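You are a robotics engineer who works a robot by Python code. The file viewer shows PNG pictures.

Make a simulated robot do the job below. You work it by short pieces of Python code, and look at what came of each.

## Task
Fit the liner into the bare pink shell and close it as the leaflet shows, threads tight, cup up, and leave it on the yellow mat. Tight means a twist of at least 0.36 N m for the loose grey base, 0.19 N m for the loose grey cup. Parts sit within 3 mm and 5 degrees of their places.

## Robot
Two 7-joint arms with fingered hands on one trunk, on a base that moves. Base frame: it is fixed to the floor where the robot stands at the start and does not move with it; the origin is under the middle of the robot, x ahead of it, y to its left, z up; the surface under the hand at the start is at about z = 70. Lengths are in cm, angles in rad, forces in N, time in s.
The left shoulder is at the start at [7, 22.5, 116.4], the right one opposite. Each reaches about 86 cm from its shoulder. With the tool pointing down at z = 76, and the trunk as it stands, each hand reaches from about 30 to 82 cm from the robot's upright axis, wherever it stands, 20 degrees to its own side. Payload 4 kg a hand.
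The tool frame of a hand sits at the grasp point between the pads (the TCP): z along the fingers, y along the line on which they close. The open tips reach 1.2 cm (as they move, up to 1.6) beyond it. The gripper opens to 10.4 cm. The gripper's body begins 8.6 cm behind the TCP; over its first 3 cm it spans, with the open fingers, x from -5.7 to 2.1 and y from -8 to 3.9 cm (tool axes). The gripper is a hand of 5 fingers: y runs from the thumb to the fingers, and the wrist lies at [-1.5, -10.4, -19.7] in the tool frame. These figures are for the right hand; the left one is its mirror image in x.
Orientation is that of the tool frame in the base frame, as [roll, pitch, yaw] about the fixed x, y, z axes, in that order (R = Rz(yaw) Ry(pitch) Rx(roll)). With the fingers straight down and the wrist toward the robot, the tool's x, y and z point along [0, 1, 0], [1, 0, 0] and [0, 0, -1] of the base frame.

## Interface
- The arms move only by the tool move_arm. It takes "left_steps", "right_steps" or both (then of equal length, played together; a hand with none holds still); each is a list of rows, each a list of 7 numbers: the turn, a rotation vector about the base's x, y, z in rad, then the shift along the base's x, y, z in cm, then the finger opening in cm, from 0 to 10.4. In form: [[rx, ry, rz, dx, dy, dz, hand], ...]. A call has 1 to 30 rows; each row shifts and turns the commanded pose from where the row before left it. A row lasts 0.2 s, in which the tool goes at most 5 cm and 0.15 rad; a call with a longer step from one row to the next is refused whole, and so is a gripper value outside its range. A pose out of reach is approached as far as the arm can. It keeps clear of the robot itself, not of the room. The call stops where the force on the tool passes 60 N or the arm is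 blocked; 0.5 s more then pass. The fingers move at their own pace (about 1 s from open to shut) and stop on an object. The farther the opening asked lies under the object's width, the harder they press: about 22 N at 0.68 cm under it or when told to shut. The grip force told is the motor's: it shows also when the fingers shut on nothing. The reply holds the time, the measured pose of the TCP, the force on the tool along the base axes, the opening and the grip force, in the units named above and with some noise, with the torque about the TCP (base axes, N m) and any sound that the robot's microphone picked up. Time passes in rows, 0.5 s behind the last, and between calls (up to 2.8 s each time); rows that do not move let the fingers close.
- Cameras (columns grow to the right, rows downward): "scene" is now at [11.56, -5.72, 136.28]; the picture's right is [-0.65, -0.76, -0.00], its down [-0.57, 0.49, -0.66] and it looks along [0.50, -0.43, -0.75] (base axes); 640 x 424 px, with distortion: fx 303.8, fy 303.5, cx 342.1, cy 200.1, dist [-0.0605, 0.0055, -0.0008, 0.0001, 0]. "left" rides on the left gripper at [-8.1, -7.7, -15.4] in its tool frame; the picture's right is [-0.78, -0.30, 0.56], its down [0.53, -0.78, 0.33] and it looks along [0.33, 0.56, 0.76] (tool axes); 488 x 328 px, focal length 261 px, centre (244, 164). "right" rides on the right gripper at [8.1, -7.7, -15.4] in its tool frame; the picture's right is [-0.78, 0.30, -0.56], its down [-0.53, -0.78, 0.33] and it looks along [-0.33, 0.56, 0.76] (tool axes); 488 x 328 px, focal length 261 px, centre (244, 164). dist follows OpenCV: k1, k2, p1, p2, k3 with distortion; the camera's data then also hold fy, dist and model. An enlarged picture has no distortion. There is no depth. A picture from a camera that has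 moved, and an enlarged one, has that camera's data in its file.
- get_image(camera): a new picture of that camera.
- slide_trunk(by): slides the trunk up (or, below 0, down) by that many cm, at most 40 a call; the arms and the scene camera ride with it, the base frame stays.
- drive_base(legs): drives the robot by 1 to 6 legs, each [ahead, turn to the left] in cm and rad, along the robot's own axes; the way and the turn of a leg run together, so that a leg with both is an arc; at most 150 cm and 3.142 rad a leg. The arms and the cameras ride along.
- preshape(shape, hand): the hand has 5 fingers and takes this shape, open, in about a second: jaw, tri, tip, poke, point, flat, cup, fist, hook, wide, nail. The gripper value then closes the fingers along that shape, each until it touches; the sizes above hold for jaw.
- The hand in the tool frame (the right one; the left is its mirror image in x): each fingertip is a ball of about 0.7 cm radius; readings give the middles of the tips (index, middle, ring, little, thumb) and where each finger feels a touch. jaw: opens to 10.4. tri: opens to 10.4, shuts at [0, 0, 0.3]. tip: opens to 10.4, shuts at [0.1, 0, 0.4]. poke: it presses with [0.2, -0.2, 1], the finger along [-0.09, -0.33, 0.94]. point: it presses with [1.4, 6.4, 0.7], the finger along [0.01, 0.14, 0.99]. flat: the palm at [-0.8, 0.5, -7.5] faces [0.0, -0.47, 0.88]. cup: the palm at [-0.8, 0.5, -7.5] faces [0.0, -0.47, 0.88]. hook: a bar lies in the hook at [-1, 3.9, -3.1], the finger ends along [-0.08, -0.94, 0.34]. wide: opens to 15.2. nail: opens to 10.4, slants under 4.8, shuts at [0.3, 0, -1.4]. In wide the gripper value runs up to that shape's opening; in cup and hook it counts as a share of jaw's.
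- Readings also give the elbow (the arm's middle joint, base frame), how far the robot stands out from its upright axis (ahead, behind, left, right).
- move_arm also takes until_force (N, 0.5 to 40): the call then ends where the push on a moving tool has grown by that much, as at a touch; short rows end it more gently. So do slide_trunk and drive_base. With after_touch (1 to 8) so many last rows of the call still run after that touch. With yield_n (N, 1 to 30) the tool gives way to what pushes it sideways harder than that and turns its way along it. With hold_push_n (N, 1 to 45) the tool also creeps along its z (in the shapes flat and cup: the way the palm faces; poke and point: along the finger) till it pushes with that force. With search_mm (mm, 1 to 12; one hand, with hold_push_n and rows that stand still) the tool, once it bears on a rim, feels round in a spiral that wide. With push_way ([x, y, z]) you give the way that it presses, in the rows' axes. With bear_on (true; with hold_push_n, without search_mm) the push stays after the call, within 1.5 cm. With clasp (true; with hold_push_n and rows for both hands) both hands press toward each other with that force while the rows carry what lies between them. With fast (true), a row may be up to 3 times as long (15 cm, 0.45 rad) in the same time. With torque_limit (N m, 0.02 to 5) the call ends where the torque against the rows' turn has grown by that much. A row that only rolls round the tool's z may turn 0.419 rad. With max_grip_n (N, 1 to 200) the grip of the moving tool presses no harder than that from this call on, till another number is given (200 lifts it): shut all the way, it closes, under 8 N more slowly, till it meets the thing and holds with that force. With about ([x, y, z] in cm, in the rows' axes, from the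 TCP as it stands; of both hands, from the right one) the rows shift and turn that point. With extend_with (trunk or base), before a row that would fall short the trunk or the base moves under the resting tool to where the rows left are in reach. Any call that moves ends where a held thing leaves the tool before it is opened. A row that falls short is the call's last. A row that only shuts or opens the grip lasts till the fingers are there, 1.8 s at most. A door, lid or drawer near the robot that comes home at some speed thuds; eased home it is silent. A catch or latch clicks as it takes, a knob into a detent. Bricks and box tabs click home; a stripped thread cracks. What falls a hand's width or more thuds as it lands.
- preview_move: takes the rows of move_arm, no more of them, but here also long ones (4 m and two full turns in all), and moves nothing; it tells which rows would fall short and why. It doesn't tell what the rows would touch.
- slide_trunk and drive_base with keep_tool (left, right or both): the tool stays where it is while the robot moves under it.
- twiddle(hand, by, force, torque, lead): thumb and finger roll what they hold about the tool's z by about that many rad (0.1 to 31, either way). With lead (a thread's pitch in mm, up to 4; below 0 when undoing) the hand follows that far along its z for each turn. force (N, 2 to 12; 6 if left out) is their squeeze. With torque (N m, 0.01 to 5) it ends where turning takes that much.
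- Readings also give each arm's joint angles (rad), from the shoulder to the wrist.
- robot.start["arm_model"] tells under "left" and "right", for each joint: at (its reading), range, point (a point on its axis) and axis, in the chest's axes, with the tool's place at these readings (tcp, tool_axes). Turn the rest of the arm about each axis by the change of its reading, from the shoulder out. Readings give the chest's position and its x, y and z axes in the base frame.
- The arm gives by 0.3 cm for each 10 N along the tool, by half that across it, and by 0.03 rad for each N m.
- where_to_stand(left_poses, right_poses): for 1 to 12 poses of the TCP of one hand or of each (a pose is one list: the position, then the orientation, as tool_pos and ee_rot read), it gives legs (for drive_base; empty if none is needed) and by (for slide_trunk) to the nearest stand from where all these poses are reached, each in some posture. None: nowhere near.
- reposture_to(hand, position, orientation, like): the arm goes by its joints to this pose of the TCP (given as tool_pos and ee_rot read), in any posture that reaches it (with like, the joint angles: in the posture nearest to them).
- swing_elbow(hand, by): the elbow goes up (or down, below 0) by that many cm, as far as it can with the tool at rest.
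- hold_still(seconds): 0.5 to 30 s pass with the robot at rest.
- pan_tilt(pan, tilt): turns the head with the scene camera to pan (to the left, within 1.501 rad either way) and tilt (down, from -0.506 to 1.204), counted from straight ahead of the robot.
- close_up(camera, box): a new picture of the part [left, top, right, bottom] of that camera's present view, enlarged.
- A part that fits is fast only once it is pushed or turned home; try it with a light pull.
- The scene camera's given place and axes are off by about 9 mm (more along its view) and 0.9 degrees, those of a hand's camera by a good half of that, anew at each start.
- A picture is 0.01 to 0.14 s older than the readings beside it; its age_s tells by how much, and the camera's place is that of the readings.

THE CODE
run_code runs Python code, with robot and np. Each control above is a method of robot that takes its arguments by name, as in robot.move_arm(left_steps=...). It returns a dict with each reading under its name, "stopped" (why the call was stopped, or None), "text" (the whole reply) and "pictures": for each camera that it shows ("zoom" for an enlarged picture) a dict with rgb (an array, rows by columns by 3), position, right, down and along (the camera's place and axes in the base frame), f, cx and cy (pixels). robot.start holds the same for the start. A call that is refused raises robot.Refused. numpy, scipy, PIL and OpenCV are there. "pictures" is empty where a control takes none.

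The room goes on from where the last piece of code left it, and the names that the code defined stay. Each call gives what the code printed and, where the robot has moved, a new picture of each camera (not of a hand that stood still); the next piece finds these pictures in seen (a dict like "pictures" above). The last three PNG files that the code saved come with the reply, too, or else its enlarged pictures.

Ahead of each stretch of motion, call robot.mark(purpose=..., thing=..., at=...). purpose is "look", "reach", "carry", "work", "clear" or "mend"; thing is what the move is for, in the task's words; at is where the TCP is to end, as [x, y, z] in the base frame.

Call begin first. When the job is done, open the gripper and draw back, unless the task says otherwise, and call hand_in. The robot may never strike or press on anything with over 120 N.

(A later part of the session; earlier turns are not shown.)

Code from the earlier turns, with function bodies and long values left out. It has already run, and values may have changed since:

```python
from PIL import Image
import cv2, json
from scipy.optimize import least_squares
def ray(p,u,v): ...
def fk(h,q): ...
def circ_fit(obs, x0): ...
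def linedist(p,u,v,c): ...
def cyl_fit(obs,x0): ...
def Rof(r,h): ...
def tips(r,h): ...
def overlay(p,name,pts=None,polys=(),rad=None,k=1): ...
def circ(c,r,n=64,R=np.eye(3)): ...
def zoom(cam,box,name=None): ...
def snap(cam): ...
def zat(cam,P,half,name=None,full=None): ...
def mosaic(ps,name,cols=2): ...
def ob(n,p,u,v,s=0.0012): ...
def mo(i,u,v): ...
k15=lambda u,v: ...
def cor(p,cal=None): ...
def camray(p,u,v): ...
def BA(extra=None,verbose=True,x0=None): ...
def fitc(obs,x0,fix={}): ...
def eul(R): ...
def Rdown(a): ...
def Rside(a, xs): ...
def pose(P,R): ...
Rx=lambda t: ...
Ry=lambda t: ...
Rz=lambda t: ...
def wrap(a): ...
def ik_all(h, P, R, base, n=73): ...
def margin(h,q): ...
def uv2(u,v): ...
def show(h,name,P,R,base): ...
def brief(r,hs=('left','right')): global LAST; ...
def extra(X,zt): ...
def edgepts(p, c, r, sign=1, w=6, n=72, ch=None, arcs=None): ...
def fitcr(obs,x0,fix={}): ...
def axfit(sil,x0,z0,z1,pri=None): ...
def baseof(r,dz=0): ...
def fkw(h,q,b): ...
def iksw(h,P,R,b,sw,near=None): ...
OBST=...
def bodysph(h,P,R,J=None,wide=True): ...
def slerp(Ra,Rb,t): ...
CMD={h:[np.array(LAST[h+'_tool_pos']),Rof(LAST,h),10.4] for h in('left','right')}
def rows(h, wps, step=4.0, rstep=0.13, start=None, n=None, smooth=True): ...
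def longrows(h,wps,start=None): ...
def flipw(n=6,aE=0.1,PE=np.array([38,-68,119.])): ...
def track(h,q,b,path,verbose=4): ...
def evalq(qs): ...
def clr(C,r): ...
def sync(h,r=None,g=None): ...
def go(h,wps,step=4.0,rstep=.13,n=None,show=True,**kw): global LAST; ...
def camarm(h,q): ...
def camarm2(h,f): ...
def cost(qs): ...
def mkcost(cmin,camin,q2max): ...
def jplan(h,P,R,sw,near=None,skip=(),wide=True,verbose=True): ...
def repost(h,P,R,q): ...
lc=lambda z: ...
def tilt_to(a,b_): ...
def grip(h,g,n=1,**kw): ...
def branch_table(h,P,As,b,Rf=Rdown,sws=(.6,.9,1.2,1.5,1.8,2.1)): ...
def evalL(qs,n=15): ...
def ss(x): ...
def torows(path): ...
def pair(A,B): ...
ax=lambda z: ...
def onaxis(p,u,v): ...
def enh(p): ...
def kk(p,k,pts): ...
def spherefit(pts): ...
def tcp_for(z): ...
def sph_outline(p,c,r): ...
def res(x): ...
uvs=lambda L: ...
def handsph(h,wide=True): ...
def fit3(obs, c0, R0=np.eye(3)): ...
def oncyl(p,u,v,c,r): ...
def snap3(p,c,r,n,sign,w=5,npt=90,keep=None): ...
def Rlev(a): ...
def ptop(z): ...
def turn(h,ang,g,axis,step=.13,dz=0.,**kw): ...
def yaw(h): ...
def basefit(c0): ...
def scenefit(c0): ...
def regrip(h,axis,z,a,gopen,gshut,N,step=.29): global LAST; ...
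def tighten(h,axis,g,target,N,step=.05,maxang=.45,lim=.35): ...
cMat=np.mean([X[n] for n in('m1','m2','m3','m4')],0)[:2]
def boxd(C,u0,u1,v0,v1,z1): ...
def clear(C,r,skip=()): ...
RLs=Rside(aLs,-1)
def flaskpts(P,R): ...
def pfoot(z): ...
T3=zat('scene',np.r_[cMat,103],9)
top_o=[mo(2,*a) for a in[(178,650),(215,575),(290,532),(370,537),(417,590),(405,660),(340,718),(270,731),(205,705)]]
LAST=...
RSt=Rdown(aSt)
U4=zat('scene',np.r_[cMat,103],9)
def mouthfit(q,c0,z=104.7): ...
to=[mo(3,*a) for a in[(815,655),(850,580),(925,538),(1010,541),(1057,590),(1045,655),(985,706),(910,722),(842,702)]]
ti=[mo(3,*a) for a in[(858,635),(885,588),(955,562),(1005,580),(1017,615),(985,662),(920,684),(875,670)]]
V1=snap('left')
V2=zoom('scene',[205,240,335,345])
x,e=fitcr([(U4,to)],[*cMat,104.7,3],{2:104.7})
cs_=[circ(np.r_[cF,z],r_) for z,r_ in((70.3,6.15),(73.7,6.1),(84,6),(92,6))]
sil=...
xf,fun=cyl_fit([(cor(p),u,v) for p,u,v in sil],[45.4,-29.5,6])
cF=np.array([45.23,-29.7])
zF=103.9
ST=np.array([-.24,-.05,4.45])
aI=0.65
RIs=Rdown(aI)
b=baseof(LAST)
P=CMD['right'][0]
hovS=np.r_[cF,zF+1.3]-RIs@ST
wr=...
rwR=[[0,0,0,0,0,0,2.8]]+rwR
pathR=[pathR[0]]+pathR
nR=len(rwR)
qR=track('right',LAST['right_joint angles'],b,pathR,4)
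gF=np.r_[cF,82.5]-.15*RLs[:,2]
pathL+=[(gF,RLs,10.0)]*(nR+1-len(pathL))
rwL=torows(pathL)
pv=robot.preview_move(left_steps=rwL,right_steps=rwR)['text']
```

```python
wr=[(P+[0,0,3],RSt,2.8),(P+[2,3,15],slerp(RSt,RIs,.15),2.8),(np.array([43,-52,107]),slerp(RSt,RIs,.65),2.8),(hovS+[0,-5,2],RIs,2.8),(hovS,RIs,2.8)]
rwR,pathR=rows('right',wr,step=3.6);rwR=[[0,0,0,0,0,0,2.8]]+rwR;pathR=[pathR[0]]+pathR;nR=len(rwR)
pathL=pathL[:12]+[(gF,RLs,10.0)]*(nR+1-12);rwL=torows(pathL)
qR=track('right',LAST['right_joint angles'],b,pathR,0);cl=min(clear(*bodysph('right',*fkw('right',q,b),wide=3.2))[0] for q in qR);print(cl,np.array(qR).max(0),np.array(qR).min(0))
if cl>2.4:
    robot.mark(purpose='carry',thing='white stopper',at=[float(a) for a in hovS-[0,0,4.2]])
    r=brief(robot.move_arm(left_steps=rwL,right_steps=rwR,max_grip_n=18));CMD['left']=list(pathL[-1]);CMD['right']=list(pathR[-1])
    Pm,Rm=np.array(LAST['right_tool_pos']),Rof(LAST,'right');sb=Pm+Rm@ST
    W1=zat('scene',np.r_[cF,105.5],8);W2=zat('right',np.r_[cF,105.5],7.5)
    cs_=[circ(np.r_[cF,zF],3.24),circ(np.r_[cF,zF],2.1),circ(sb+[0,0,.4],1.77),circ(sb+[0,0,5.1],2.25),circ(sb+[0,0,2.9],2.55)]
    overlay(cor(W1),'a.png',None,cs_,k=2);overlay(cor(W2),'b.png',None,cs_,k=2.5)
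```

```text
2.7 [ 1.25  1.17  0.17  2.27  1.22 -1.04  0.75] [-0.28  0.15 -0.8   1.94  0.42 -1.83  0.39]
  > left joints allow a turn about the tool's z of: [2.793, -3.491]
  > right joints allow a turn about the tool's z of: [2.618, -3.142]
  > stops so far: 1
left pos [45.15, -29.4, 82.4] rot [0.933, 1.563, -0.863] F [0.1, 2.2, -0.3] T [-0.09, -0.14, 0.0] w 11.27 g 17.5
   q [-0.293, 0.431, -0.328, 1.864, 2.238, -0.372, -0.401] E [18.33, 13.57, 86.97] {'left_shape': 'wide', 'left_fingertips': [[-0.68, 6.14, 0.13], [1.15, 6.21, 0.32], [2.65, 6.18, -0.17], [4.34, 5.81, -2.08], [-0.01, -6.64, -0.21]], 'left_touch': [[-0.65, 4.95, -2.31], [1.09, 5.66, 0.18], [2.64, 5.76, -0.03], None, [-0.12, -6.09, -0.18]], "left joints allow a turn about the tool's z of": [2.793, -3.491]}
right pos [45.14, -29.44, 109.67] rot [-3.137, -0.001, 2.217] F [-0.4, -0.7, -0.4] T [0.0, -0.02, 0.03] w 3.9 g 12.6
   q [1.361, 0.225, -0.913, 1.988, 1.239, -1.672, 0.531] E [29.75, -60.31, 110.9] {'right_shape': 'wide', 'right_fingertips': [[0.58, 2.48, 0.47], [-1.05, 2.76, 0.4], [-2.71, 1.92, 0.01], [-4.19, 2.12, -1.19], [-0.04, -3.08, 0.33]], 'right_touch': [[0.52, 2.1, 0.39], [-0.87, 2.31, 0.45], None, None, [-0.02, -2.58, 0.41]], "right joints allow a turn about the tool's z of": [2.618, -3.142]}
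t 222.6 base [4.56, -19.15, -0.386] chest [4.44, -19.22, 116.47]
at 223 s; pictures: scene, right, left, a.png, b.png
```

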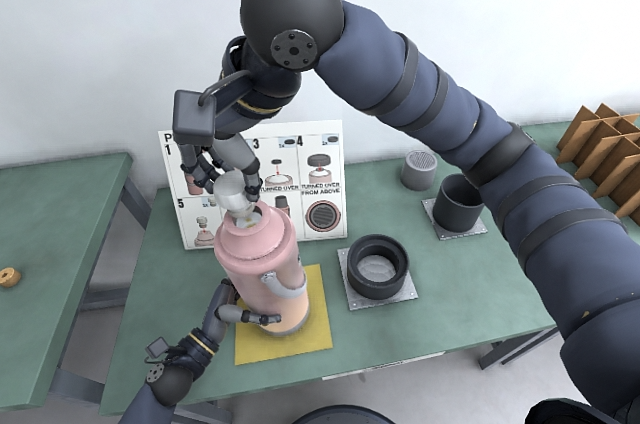

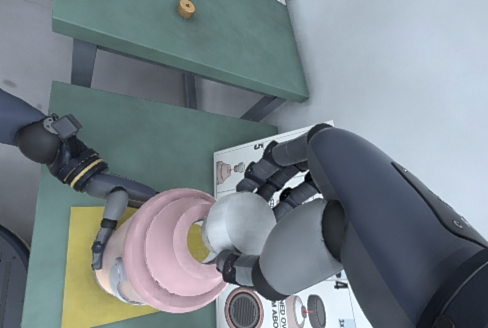

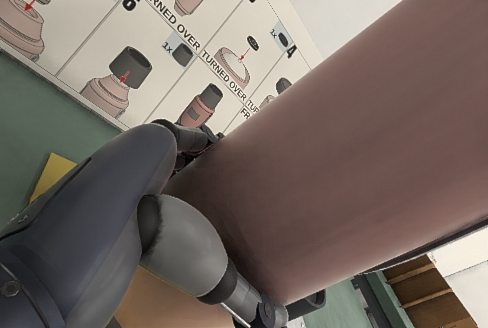

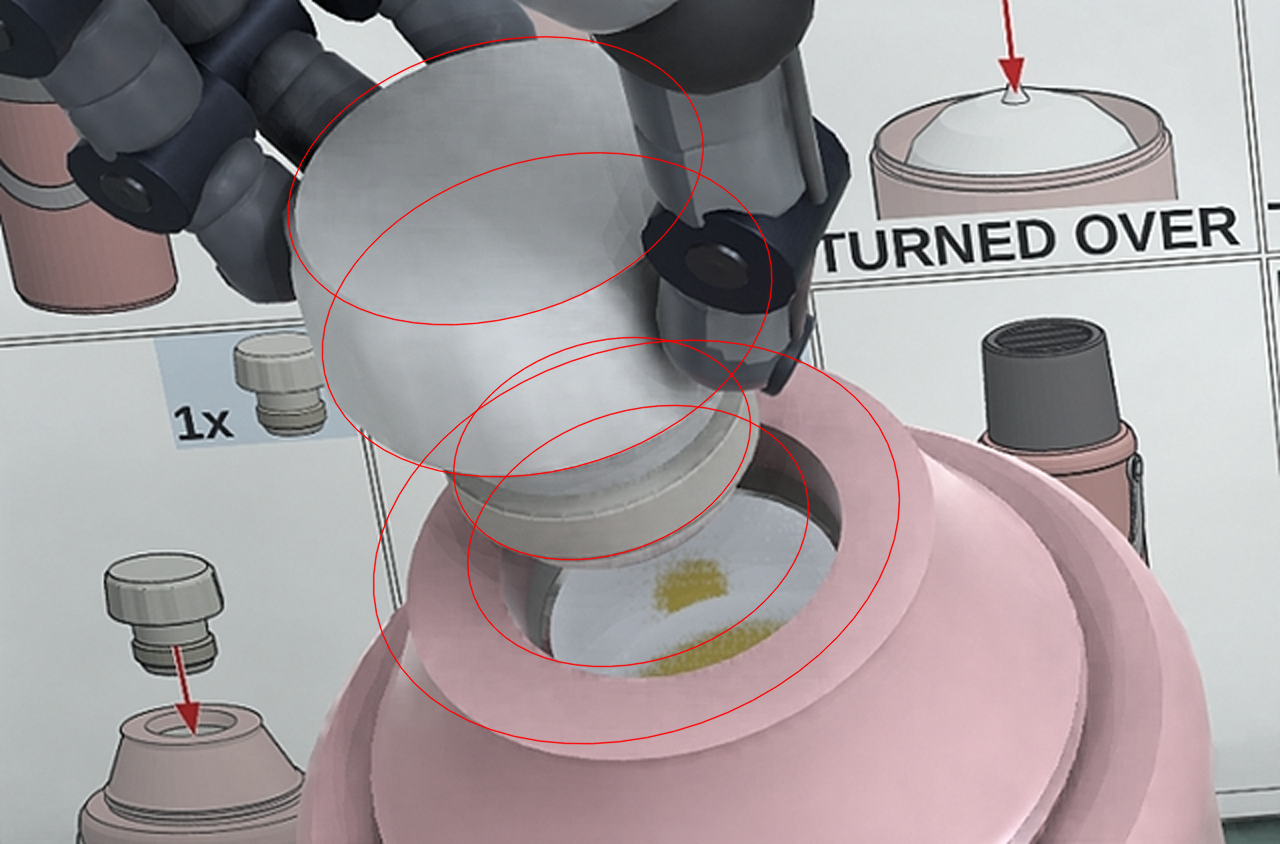

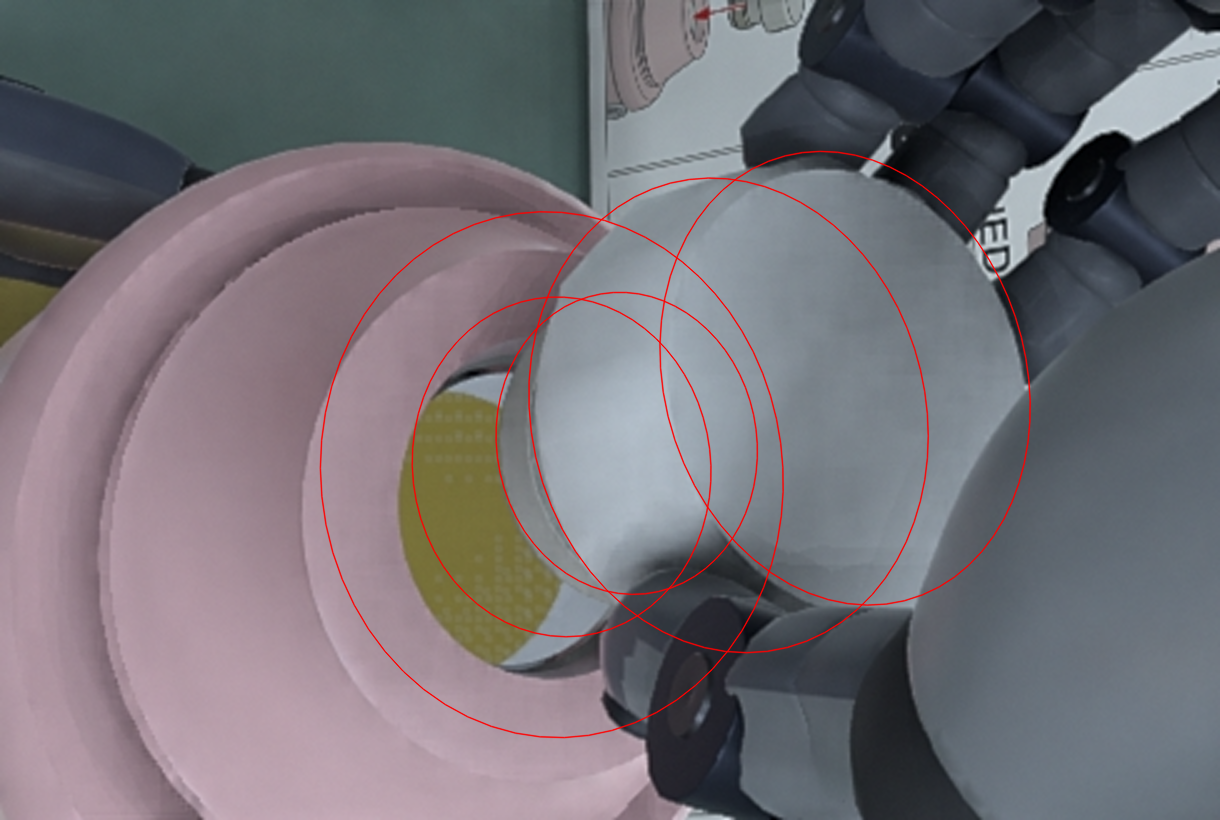

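```python
def k2(k,pts): return [((u+.5)/k-.5,(v+.5)/k-.5) for u,v in pts]
o1=(W1,k2(2,[(408,600),(430,680),(520,745),(630,760),(780,715),(890,610),(935,495),(900,415)]))
o2=(W2,k2(2.5,[(302,500),(320,620),(400,735),(520,780),(340,365),(430,275),(540,250)]))
for o in ([o1],[o2],[o1,o2]):
    print(fitcr(o,[45.2,-29.7,103.9,3.24],{2:103.9}),fitcr(o,[45.2,-29.7,103.9,3.24],{2:103.9,3:3.24}))
P=np.array(LAST['right_tool_pos']);R=Rof(LAST,'right');print(P,P+R@np.array(ST))
cM=fitcr([o1,o2],[45.2,-29.7,103.9,3.24],{2:103.9,3:3.24})[0]
Pb=P+R@np.array(ST)
W1=zat('scene',np.array([45,-29.9,105]),7);W2=zat('right',np.array([45,-29.9,105]),6.5)
pol=[circ(cM[:3],3.24),circ(cM[:3],2.1),circ(Pb,1.8),circ(Pb+[0,0,2.9],2.5),circ(Pb+[0,0,5.1],2.5)]
overlay(cor(W1),'a.png',polys=pol,k=2);overlay(cor(W2),'b.png',polys=pol,k=2.5)
```

```text
(array([ 44.81, -29.98, 103.9 ,   3.28]), 0.017) (array([ 44.76, -29.98, 103.9 ,   3.24]), 0.028)
(array([ 44.77, -30.03, 103.9 ,   3.21]), 0.01) (array([ 44.8 , -30.06, 103.9 ,   3.24]), 0.01)
(array([ 44.81, -30.03, 103.9 ,   3.24]), 0.025) (array([ 44.82, -30.02, 103.9 ,   3.24]), 0.024)
[ 45.14 -29.44 109.67] [ 45.23 -29.67 105.22]
at 223 s; pictures: a.png, b.png
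```

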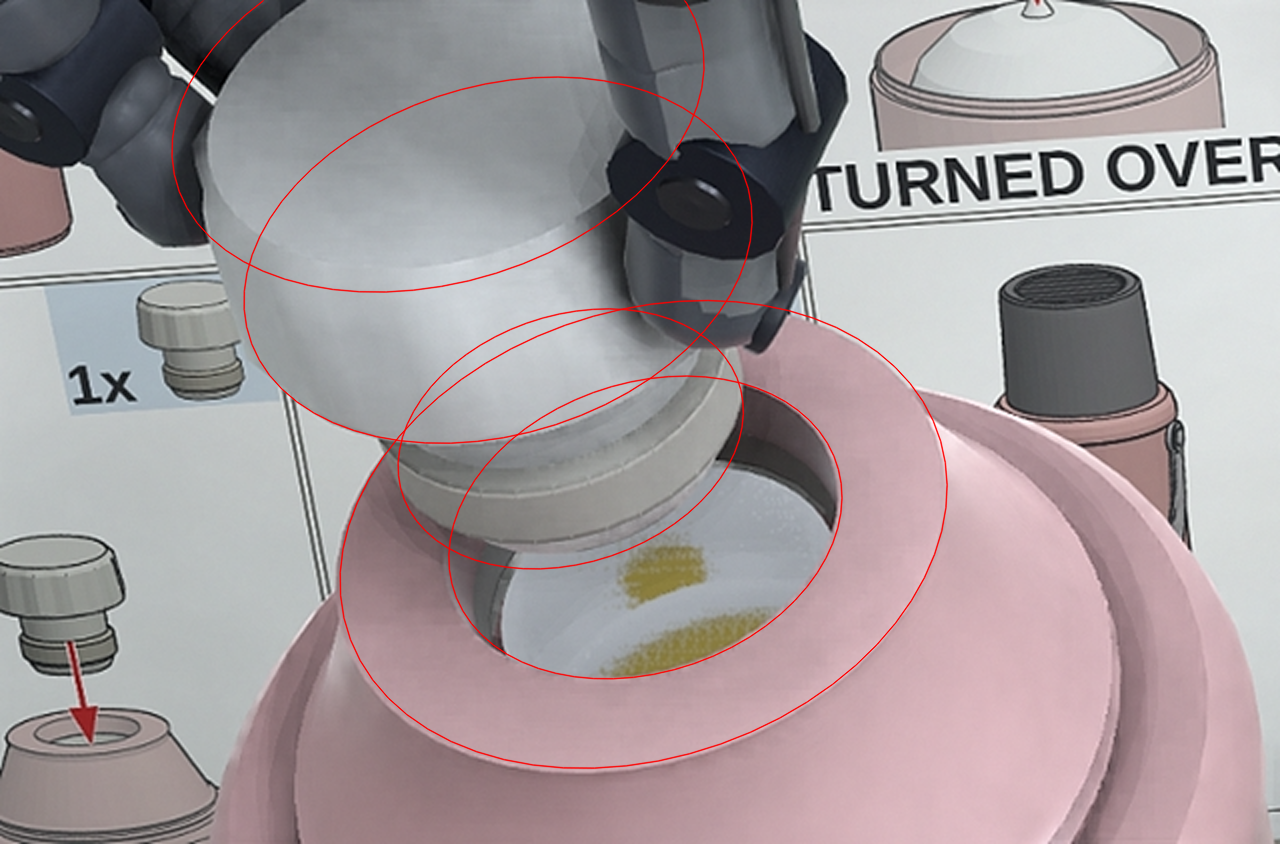

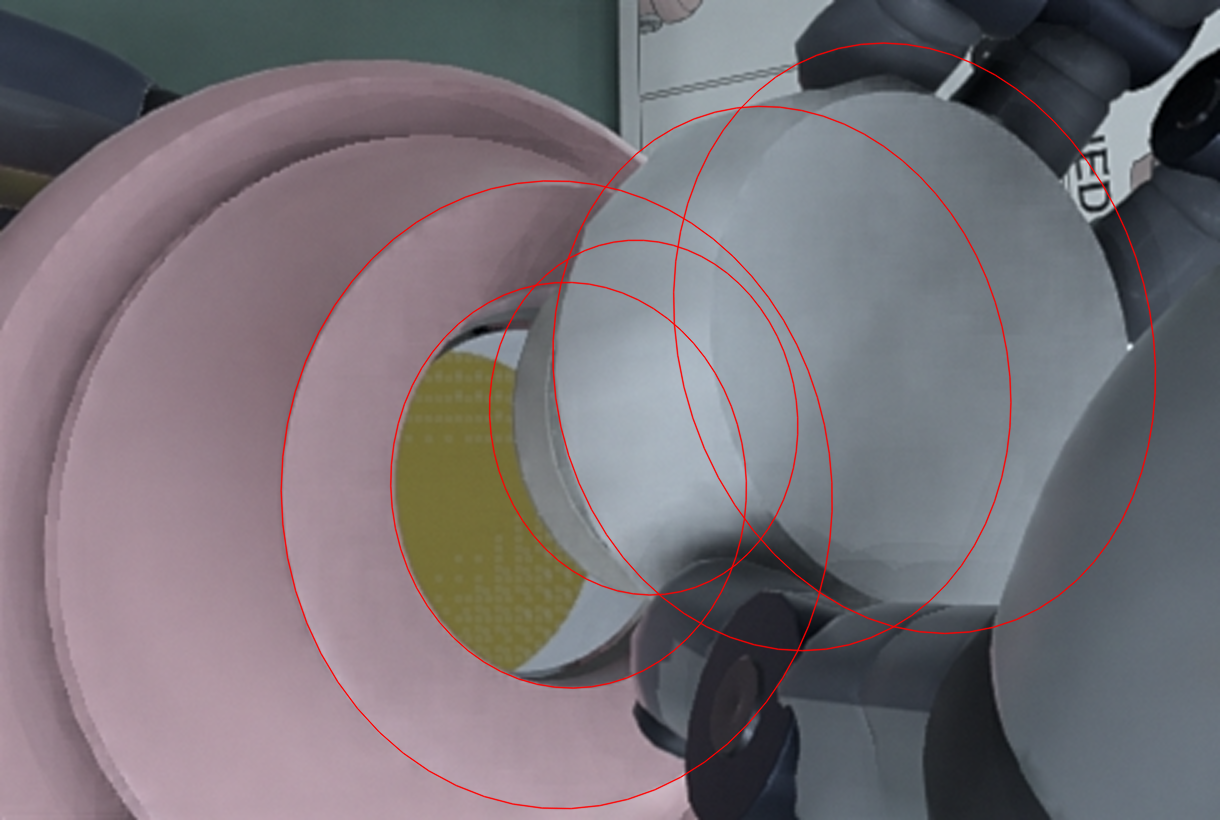

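```python
cM=np.array([44.81,-30.02,103.9])
off=RIs@np.array(ST)
Pal=np.r_[cM[:2]-off[:2],109.0];Pse=np.r_[Pal[:2],105.3]
print(Pal,CMD['right'][0])
robot.mark(purpose='carry',thing='white stopper into the mouth of the flask',at=[float(x) for x in Pse])
r=go('right',[(Pal,RIs,2.8),(Pse,RIs,2.8)],step=.4,until_force=4)
brief(r,('left',))
```

```text
[ 44.7 -29.8 109. ] [ 45.12 -29.48 109.65]
STOPPED: stopped in row 7 (right hand): the force on the tool changed by as much as was asked; the commanded pose now lies on the row's line, as far along as the tool got
  > right joints allow a turn about the tool's z of: [2.618, -3.142]
  > stops so far: 1
  > stopped in row 7 (right hand): the force on the tool changed by as much as was asked; the commanded pose now lies on the row's line, as far along as the tool got
right pos [44.64, -29.76, 108.02] rot [-3.141, 0.0, 2.218] F [0.0, 0.5, 1.4] T [-0.02, -0.01, 0.03] w 3.8 g 16.1
   q [1.323, 0.253, -0.925, 2.03, 1.216, -1.655, 0.532] E [29.2, -60.87, 109.53] {'right_shape': 'wide', 'right_fingertips': [[0.58, 2.48, 0.47], [-1.05, 2.76, 0.4], [-2.71, 1.92, 0.01], [-4.19, 2.12, -1.19], [0.13, -2.98, 0.32]], 'right_touch': [[0.5, 2.27, 0.42], [-1.06, 2.24, 0.56], None, None, [0.1, -2.55, 0.39]], "right joints allow a turn about the tool's z of": [2.618, -3.142]}
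t 224.5 base [4.56, -19.15, -0.386] chest [4.41, -19.24, 116.47]
STOPPED: stopped in row 7 (right hand): the force on the tool changed by as much as was asked; the commanded pose now lies on the row's line, as far along as the tool got
  > right joints allow a turn about the tool's z of: [2.618, -3.142]
  > stops so far: 1
  > stopped in row 7 (right hand): the force on the tool changed by as much as was asked; the commanded pose now lies on the row's line, as far along as the tool got
left pos [45.2, -29.42, 82.38] rot [1.396, 1.561, -0.401] F [1.3, -0.4, 0.3] T [-0.03, -0.1, 0.06] w 11.28 g 17.8
   q [-0.295, 0.428, -0.325, 1.862, 2.238, -0.374, -0.407] E [18.24, 13.54, 87.01] {'left_shape': 'wide', 'left_fingertips': [[-0.62, 6.12, 0.13], [1.07, 6.1, 0.26], [2.7, 6.02, 0.02], [4.34, 5.81, -2.08], [0.01, -6.72, -0.26]], 'left_touch': [[-0.71, 4.9, -2.17], [1.05, 5.63, 0.28], [2.78, 5.63, 0.12], None, [0.03, -6.19, -0.18]]}
t 224.5 base [4.56, -19.15, -0.386] chest [4.41, -19.24, 116.47]
at 224 s; pictures: scene, right
```

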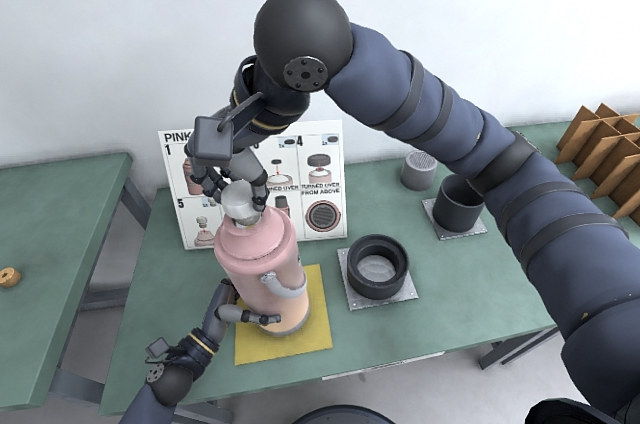

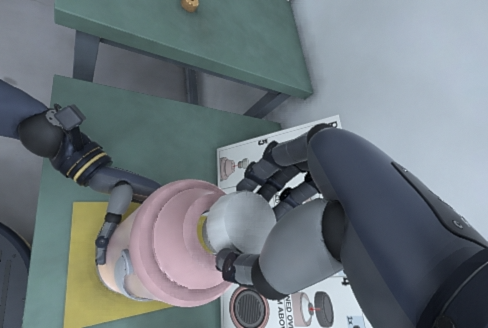

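```python
P=np.array(LAST['right_tool_pos']);R=Rof(LAST,'right');Pb=P+R@np.array(ST);print(Pb)
W1=zat('scene',np.array([45,-29.9,105]),7);W2=zat('right',np.array([45,-29.9,105]),6.5)
pol=[circ(cM[:3],3.24),circ(cM[:3],2.1),circ(Pb,1.8),circ(Pb+[0,0,2.9],2.5),circ(Pb+[0,0,5.1],2.5)]
overlay(cor(W1),'a.png',polys=pol,k=2);overlay(cor(W2),'b.png',polys=pol,k=2.5)
print(LAST['text'])
```

```text
[ 44.74 -29.98 103.57]
time: 224.5
left_tool_pos: [45.2, -29.42, 82.38]
left_ee_rot: [1.396, 1.561, -0.401]
left_wrist_force: [1.3, -0.4, 0.3]
left_wrist_torque: [-0.03, -0.1, 0.06]
left_width: 11.28
left_grasp_force: 17.8
left_shape: wide
left_fingertips: [[-0.62, 6.12, 0.13], [1.07, 6.1, 0.26], [2.7, 6.02, 0.02], [4.34, 5.81, -2.08], [0.01, -6.72, -0.26]]
left_touch: [[-0.71, 4.9, -2.17], [1.05, 5.63, 0.28], [2.78, 5.63, 0.12], -, [0.03, -6.19, -0.18]]
left_joint angles: [-0.295, 0.428, -0.325, 1.862, 2.238, -0.374, -0.407]
left_elbow: [18.24, 13.54, 87.01]
right_tool_pos: [44.64, -29.76, 108.02]
right_ee_rot: [-3.141, 0.0, 2.218]
right_wrist_force: [0.0, 0.5, 1.4]
right_wrist_torque: [-0.02, -0.01, 0.03]
right_width: 3.8
right_grasp_force: 16.1
right_shape: wide
right_fingertips: [[0.58, 2.48, 0.47], [-1.05, 2.76, 0.4], [-2.71, 1.92, 0.01], [-4.19, 2.12, -1.19], [0.13, -2.98, 0.32]]
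right_touch: [[0.5, 2.27, 0.42], [-1.06, 2.24, 0.56], -, -, [0.1, -2.55, 0.39]]
right_joint angles: [1.323, 0.253, -0.925, 2.03, 1.216, -1.655, 0.532]
right_elbow: [29.2, -60.87, 109.53]
right joints allow a turn about the tool's z of: [2.618, -3.142]
trunk travel left (down, up): [-65.9, 28.1]
robot x, y, heading: [4.56, -19.15, -0.386]
stands out: [49.1, 27.0, 42.9, 36.3]
chest position: [4.41, -19.24, 116.47]
chest axes: [[0.925, -0.3799, 0.0], [0.3799, 0.925, -0.0002], [0.0001, 0.0001, 1.0]]
head pan, tilt: [-0.199, 0.85]
stops so far: 1
stopped in row 7 (right hand): the force on the tool changed by as much as was asked; the commanded pose now lies on the row's line, as far along as the tool got
at 224 s; pictures: a.png, b.png
```

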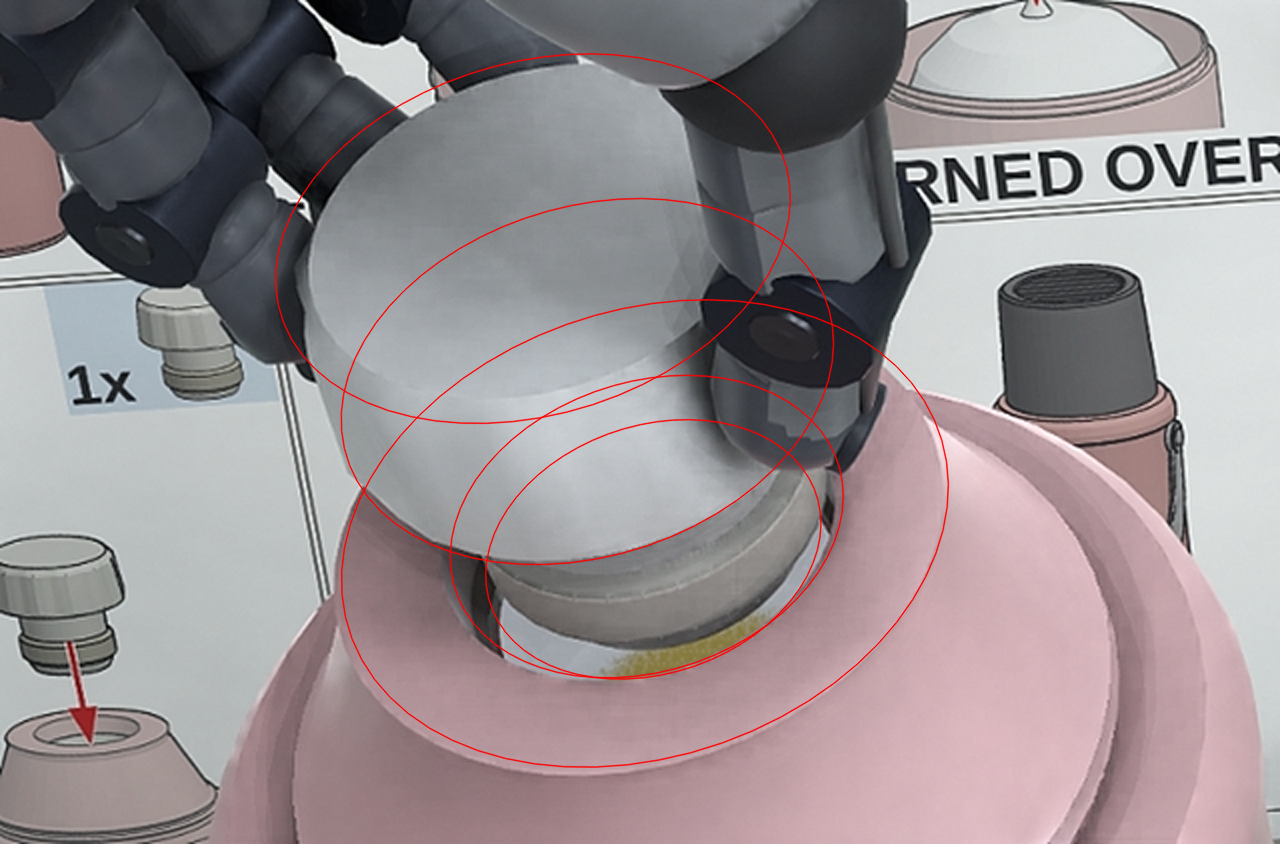

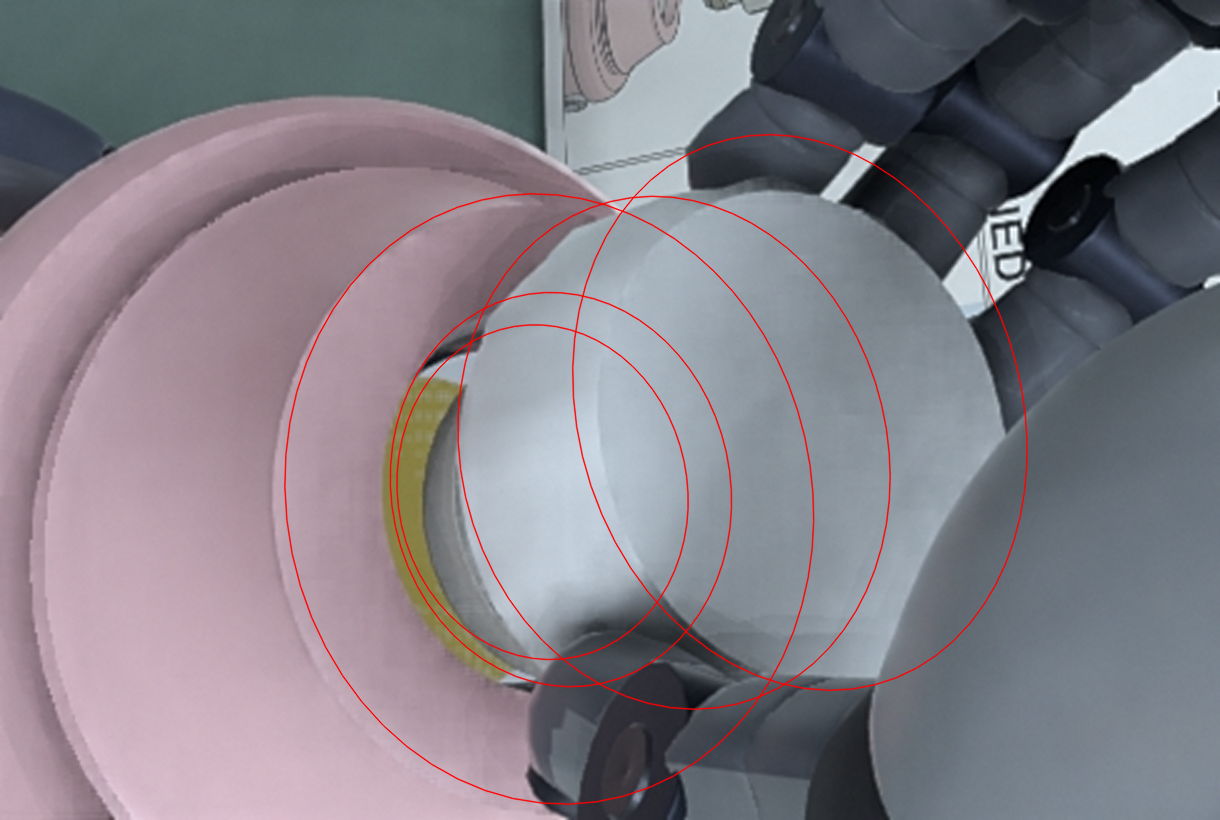

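```python
def big(p,name,k,lo=2,hi=99.5):
    im=p['rgb'].astype(float);a,b=np.percentile(im,[lo,hi]);im=np.clip((im-a)/(b-a)*255,0,255).astype(np.uint8)
    Image.fromarray(cv2.resize(im,None,fx=k,fy=k,interpolation=cv2.INTER_CUBIC)).save(name)
big(W1,'a.png',2);big(W2,'b.png',2.5)
L1=snap('left');Image.fromarray(L1['rgb']).save('c.png')
print(cor(W1)['position'],cor(W2)['position'])
```

```text
[ 16.01 -26.47 136.76] [ 33.53 -27.84 123.76]
at 224 s; pictures: a.png, b.png, c.png
```

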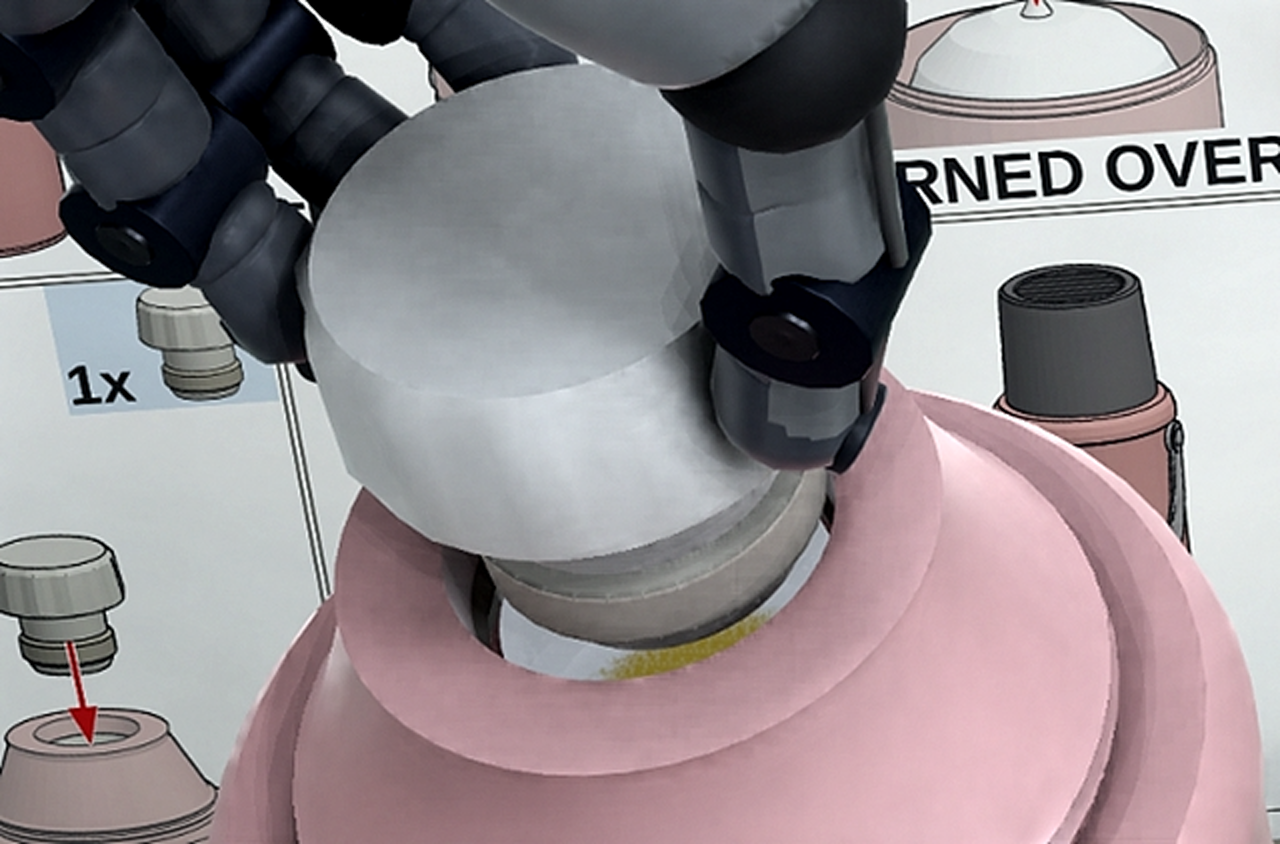

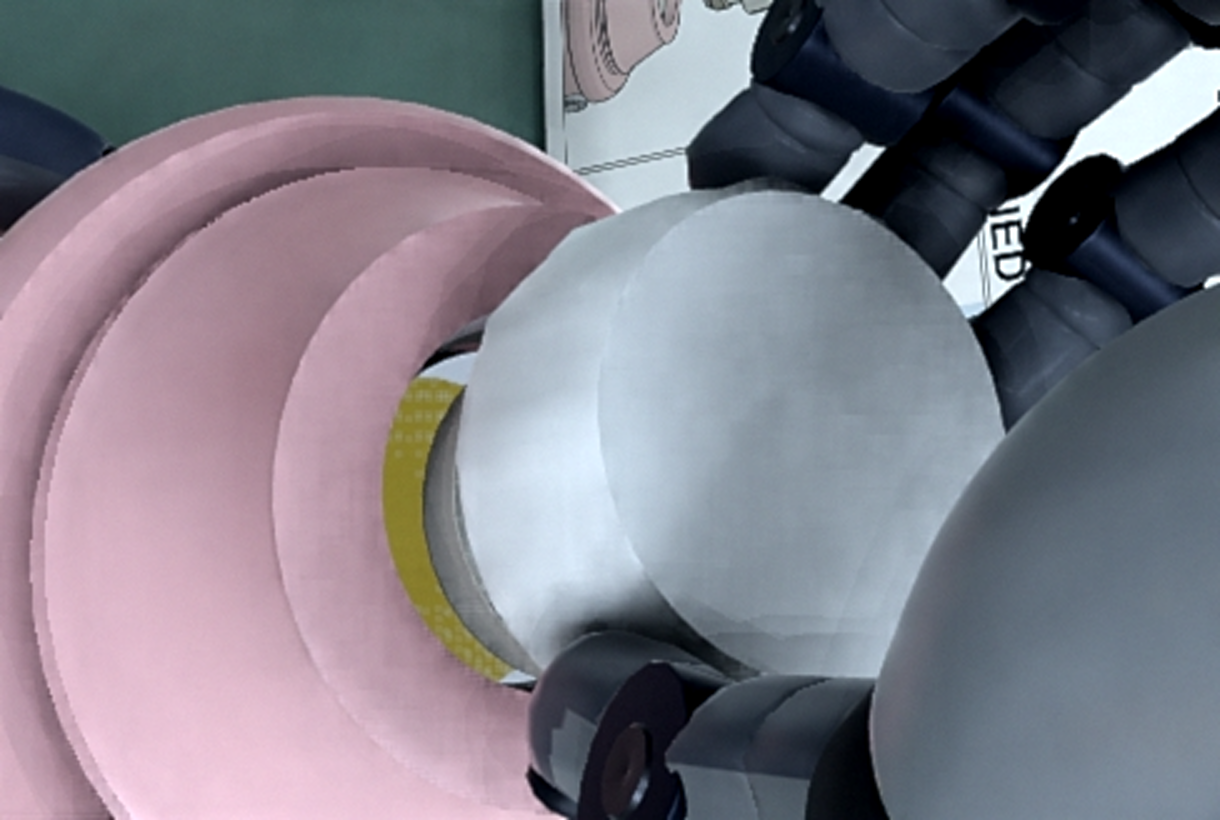

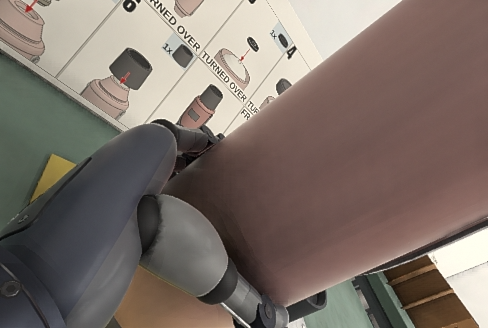

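```python
E={'top':([(308,260),(315,220),(350,165),(410,118),(480,84),(560,66),(690,330),(620,372),(540,394),(470,398),(400,385),(345,350),(315,305)],[(600,400),(610,310),(650,245),(710,205),(770,192),(840,205),(910,245),(965,315),(1000,410),(610,490),(640,565),(690,632),(750,672)]),
'hb':([(348,470),(390,515),(440,545),(500,558),(560,561),(620,553),(680,532),(730,503),(775,470)],[(458,450),(465,385),(490,315),(540,260),(580,228),(465,520),(495,600),(535,665)]),
'bt':([(505,573),(550,593),(610,600),(670,590),(730,560),(775,520),(800,478)],[(455,470),(462,540),(490,610),(520,650)]),
'bb':([(510,605),(560,635),(630,648),(700,636),(760,600),(805,545),(825,495)],[(424,490),(435,430),(460,393),(432,560),(465,625),(510,668)]),
'mo':([(337,600),(345,665),(400,735),(480,767),(580,776),(700,752),(810,695),(890,615),(935,520),(938,450)],[(273,490),(290,385),(340,295),(410,238),(285,590),(330,700),(400,765)]),
'mi':([(443,560),(455,610),(500,657),(600,681),(700,665),(770,618),(820,555),(838,490)],[(384,480),(398,405),(430,358),(480,320),(395,560),(440,640),(500,685)])}
ini={'top':[44.7,-30,108.6,2.25],'hb':[44.7,-30,106.5,2.5],'bt':[44.7,-30,104.6,1.9],'bb':[44.7,-30,103.9,1.9],'mo':[44.7,-30,103.9,3.2],'mi':[44.7,-30,103.9,2.1]}
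for k,(a,b) in E.items():
    o=[(W1,k2(2,a)),(W2,k2(2.5,b))];print(k,fitcr(o,ini[k]),'|',fitcr(o[:1],ini[k],{2:ini[k][2]})[0],fitcr(o[1:],ini[k],{2:ini[k][2]})[0])
def rays(k):
    a,b=E[k];pre=[ray(cor(W1),*uv) for uv in k2(2,a)]+[ray(cor(W2),*uv) for uv in k2(2.5,b)]
    return np.array([x for x,y in pre]),np.array([y for x,y in pre])
def cres(k,c,n,r):
    O,D=rays(k);t=((c-O)@n)/(D@n);return np.linalg.norm(O+D*t[:,None]-c,axis=1)-r
for ks in (['top'],['mo','mi'],['top','hb','bt','bb']):
    def res(x):
        n=np.r_[x[3:5],1];n/=np.linalg.norm(n);out=[]
        for i,k in enumerate(ks): out.append(cres(k,x[:3]-n*(0 if i==0 else x[5+len(ks)+i-1]),n,x[5+i]))
        return np.concatenate(out)
    x0=np.r_[ini[ks[0]][:3],0,0,[ini[k][3] for k in ks],[ini[ks[0]][2]-ini[k][2] for k in ks[1:]]]
    s=least_squares(res,x0,loss='cauchy',f_scale=.03);print(ks,np.round(s.x,3),np.median(abs(s.fun)))
```

```text
top (array([ 44.16, -29.99, 109.27,   2.2 ]), 0.028) | [ 44.85 -30.07 108.6    2.26] [ 44.64 -30.23 108.6    2.24]
hb (array([ 44.67, -30.08, 106.66,   2.59]), 0.033) | [ 44.8  -30.05 106.5    2.58] [ 44.7  -30.23 106.5    2.59]
bt (array([ 44.57, -30.08, 105.06,   1.79]), 0.01) | [ 44.98 -30.12 104.6    1.81] [ 45.22 -30.41 104.6    2.25]
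bb (array([ 44.7 , -30.15, 104.01,   1.76]), 0.035) | [ 44.85 -30.13 103.9    1.8 ] [ 44.82 -30.32 103.9    1.87]
mo (array([ 44.26, -29.97, 104.46,   3.09]), 0.045) | [ 44.91 -29.85 103.9    3.34] [ 44.6  -30.08 103.9    3.21]
mi (array([ 44.61, -29.93, 104.13,   2.09]), 0.043) | [ 44.8  -29.94 103.9    2.1 ] [ 44.67 -30.09 103.9    2.08]
['top'] [ 44.43 -30.09 108.99   0.02  -0.02   2.29] 0.021608746937555434
['mo', 'mi'] [ 44.51 -30.01 105.12  -0.29   0.29   3.33   2.24   0.29] 0.018909717314803398
['top', 'hb', 'bt', 'bb'] [ 44.59 -30.04 108.84  -0.01   0.02   2.23   2.58   1.8    1.79   2.11
   3.81   4.68] 0.021007193565001803
at 224 s; pictures: none, as the robot has not moved
```

```python
P=np.array(LAST['right_tool_pos']);Pal=P+[-.05,.22,0];Pse=np.r_[Pal[:2],105.3]
r=go('right',[(Pal,RIs,2.8),(Pse,RIs,2.8)],step=.3,until_force=5)
```

```text
STOPPED: stopped in row 4 (right hand): the force on the tool changed by as much as was asked; the commanded pose now lies on the row's line, as far along as the tool got
  > right joints allow a turn about the tool's z of: [2.618, -3.316]
  > stops so far: 1
  > stopped in row 4 (right hand): the force on the tool changed by as much as was asked; the commanded pose now lies on the row's line, as far along as the tool got
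right pos [44.58, -29.53, 107.81] rot [-3.138, -0.003, 2.215] F [-0.5, -0.1, 2.5] T [-0.06, 0.05, -0.04] w 3.77 g 18.4
   q [1.321, 0.25, -0.93, 2.033, 1.213, -1.656, 0.539] E [28.97, -60.65, 109.48] {'right_shape': 'wide', 'right_fingertips': [[0.58, 2.48, 0.47], [-1.03, 2.6, 0.4], [-2.71, 1.92, 0.01], [-4.19, 2.12, -1.19], [0.13, -2.98, 0.32]], 'right_touch': [[0.42, 2.15, 0.37], [-0.83, 2.32, 0.4], None, None, [0.12, -2.51, 0.4]], "right joints allow a turn about the tool's z of": [2.618, -3.316]}
t 225.9 base [4.56, -19.15, -0.386] chest [4.39, -19.24, 116.47]
at 226 s; pictures: scene
```

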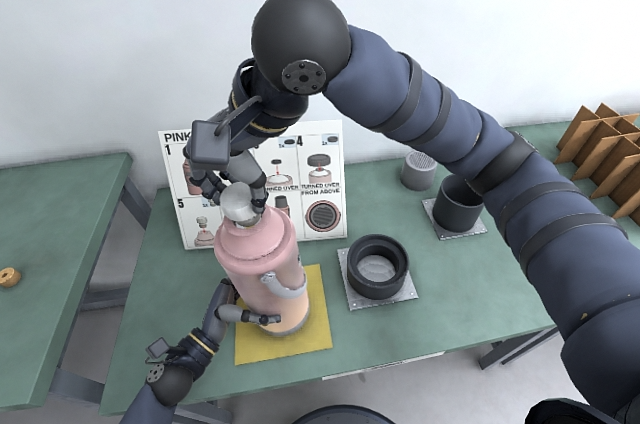

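```python
W1o,W2o=W1,W2
W1=zat('scene',np.array([45,-29.9,105]),7);W2=zat('right',np.array([45,-29.9,105]),6.5)
big(W1,'a.png',2);big(W2,'b.png',2.5)
print({k:v for k,v in LAST.items() if k.startswith('left_w')})
```

```text
{'left_wrist_force': [1.5, -1.3, -0.1], 'left_wrist_torque': [-0.01, -0.11, 0.09], 'left_width': 11.25}
at 226 s; pictures: a.png, b.png
```

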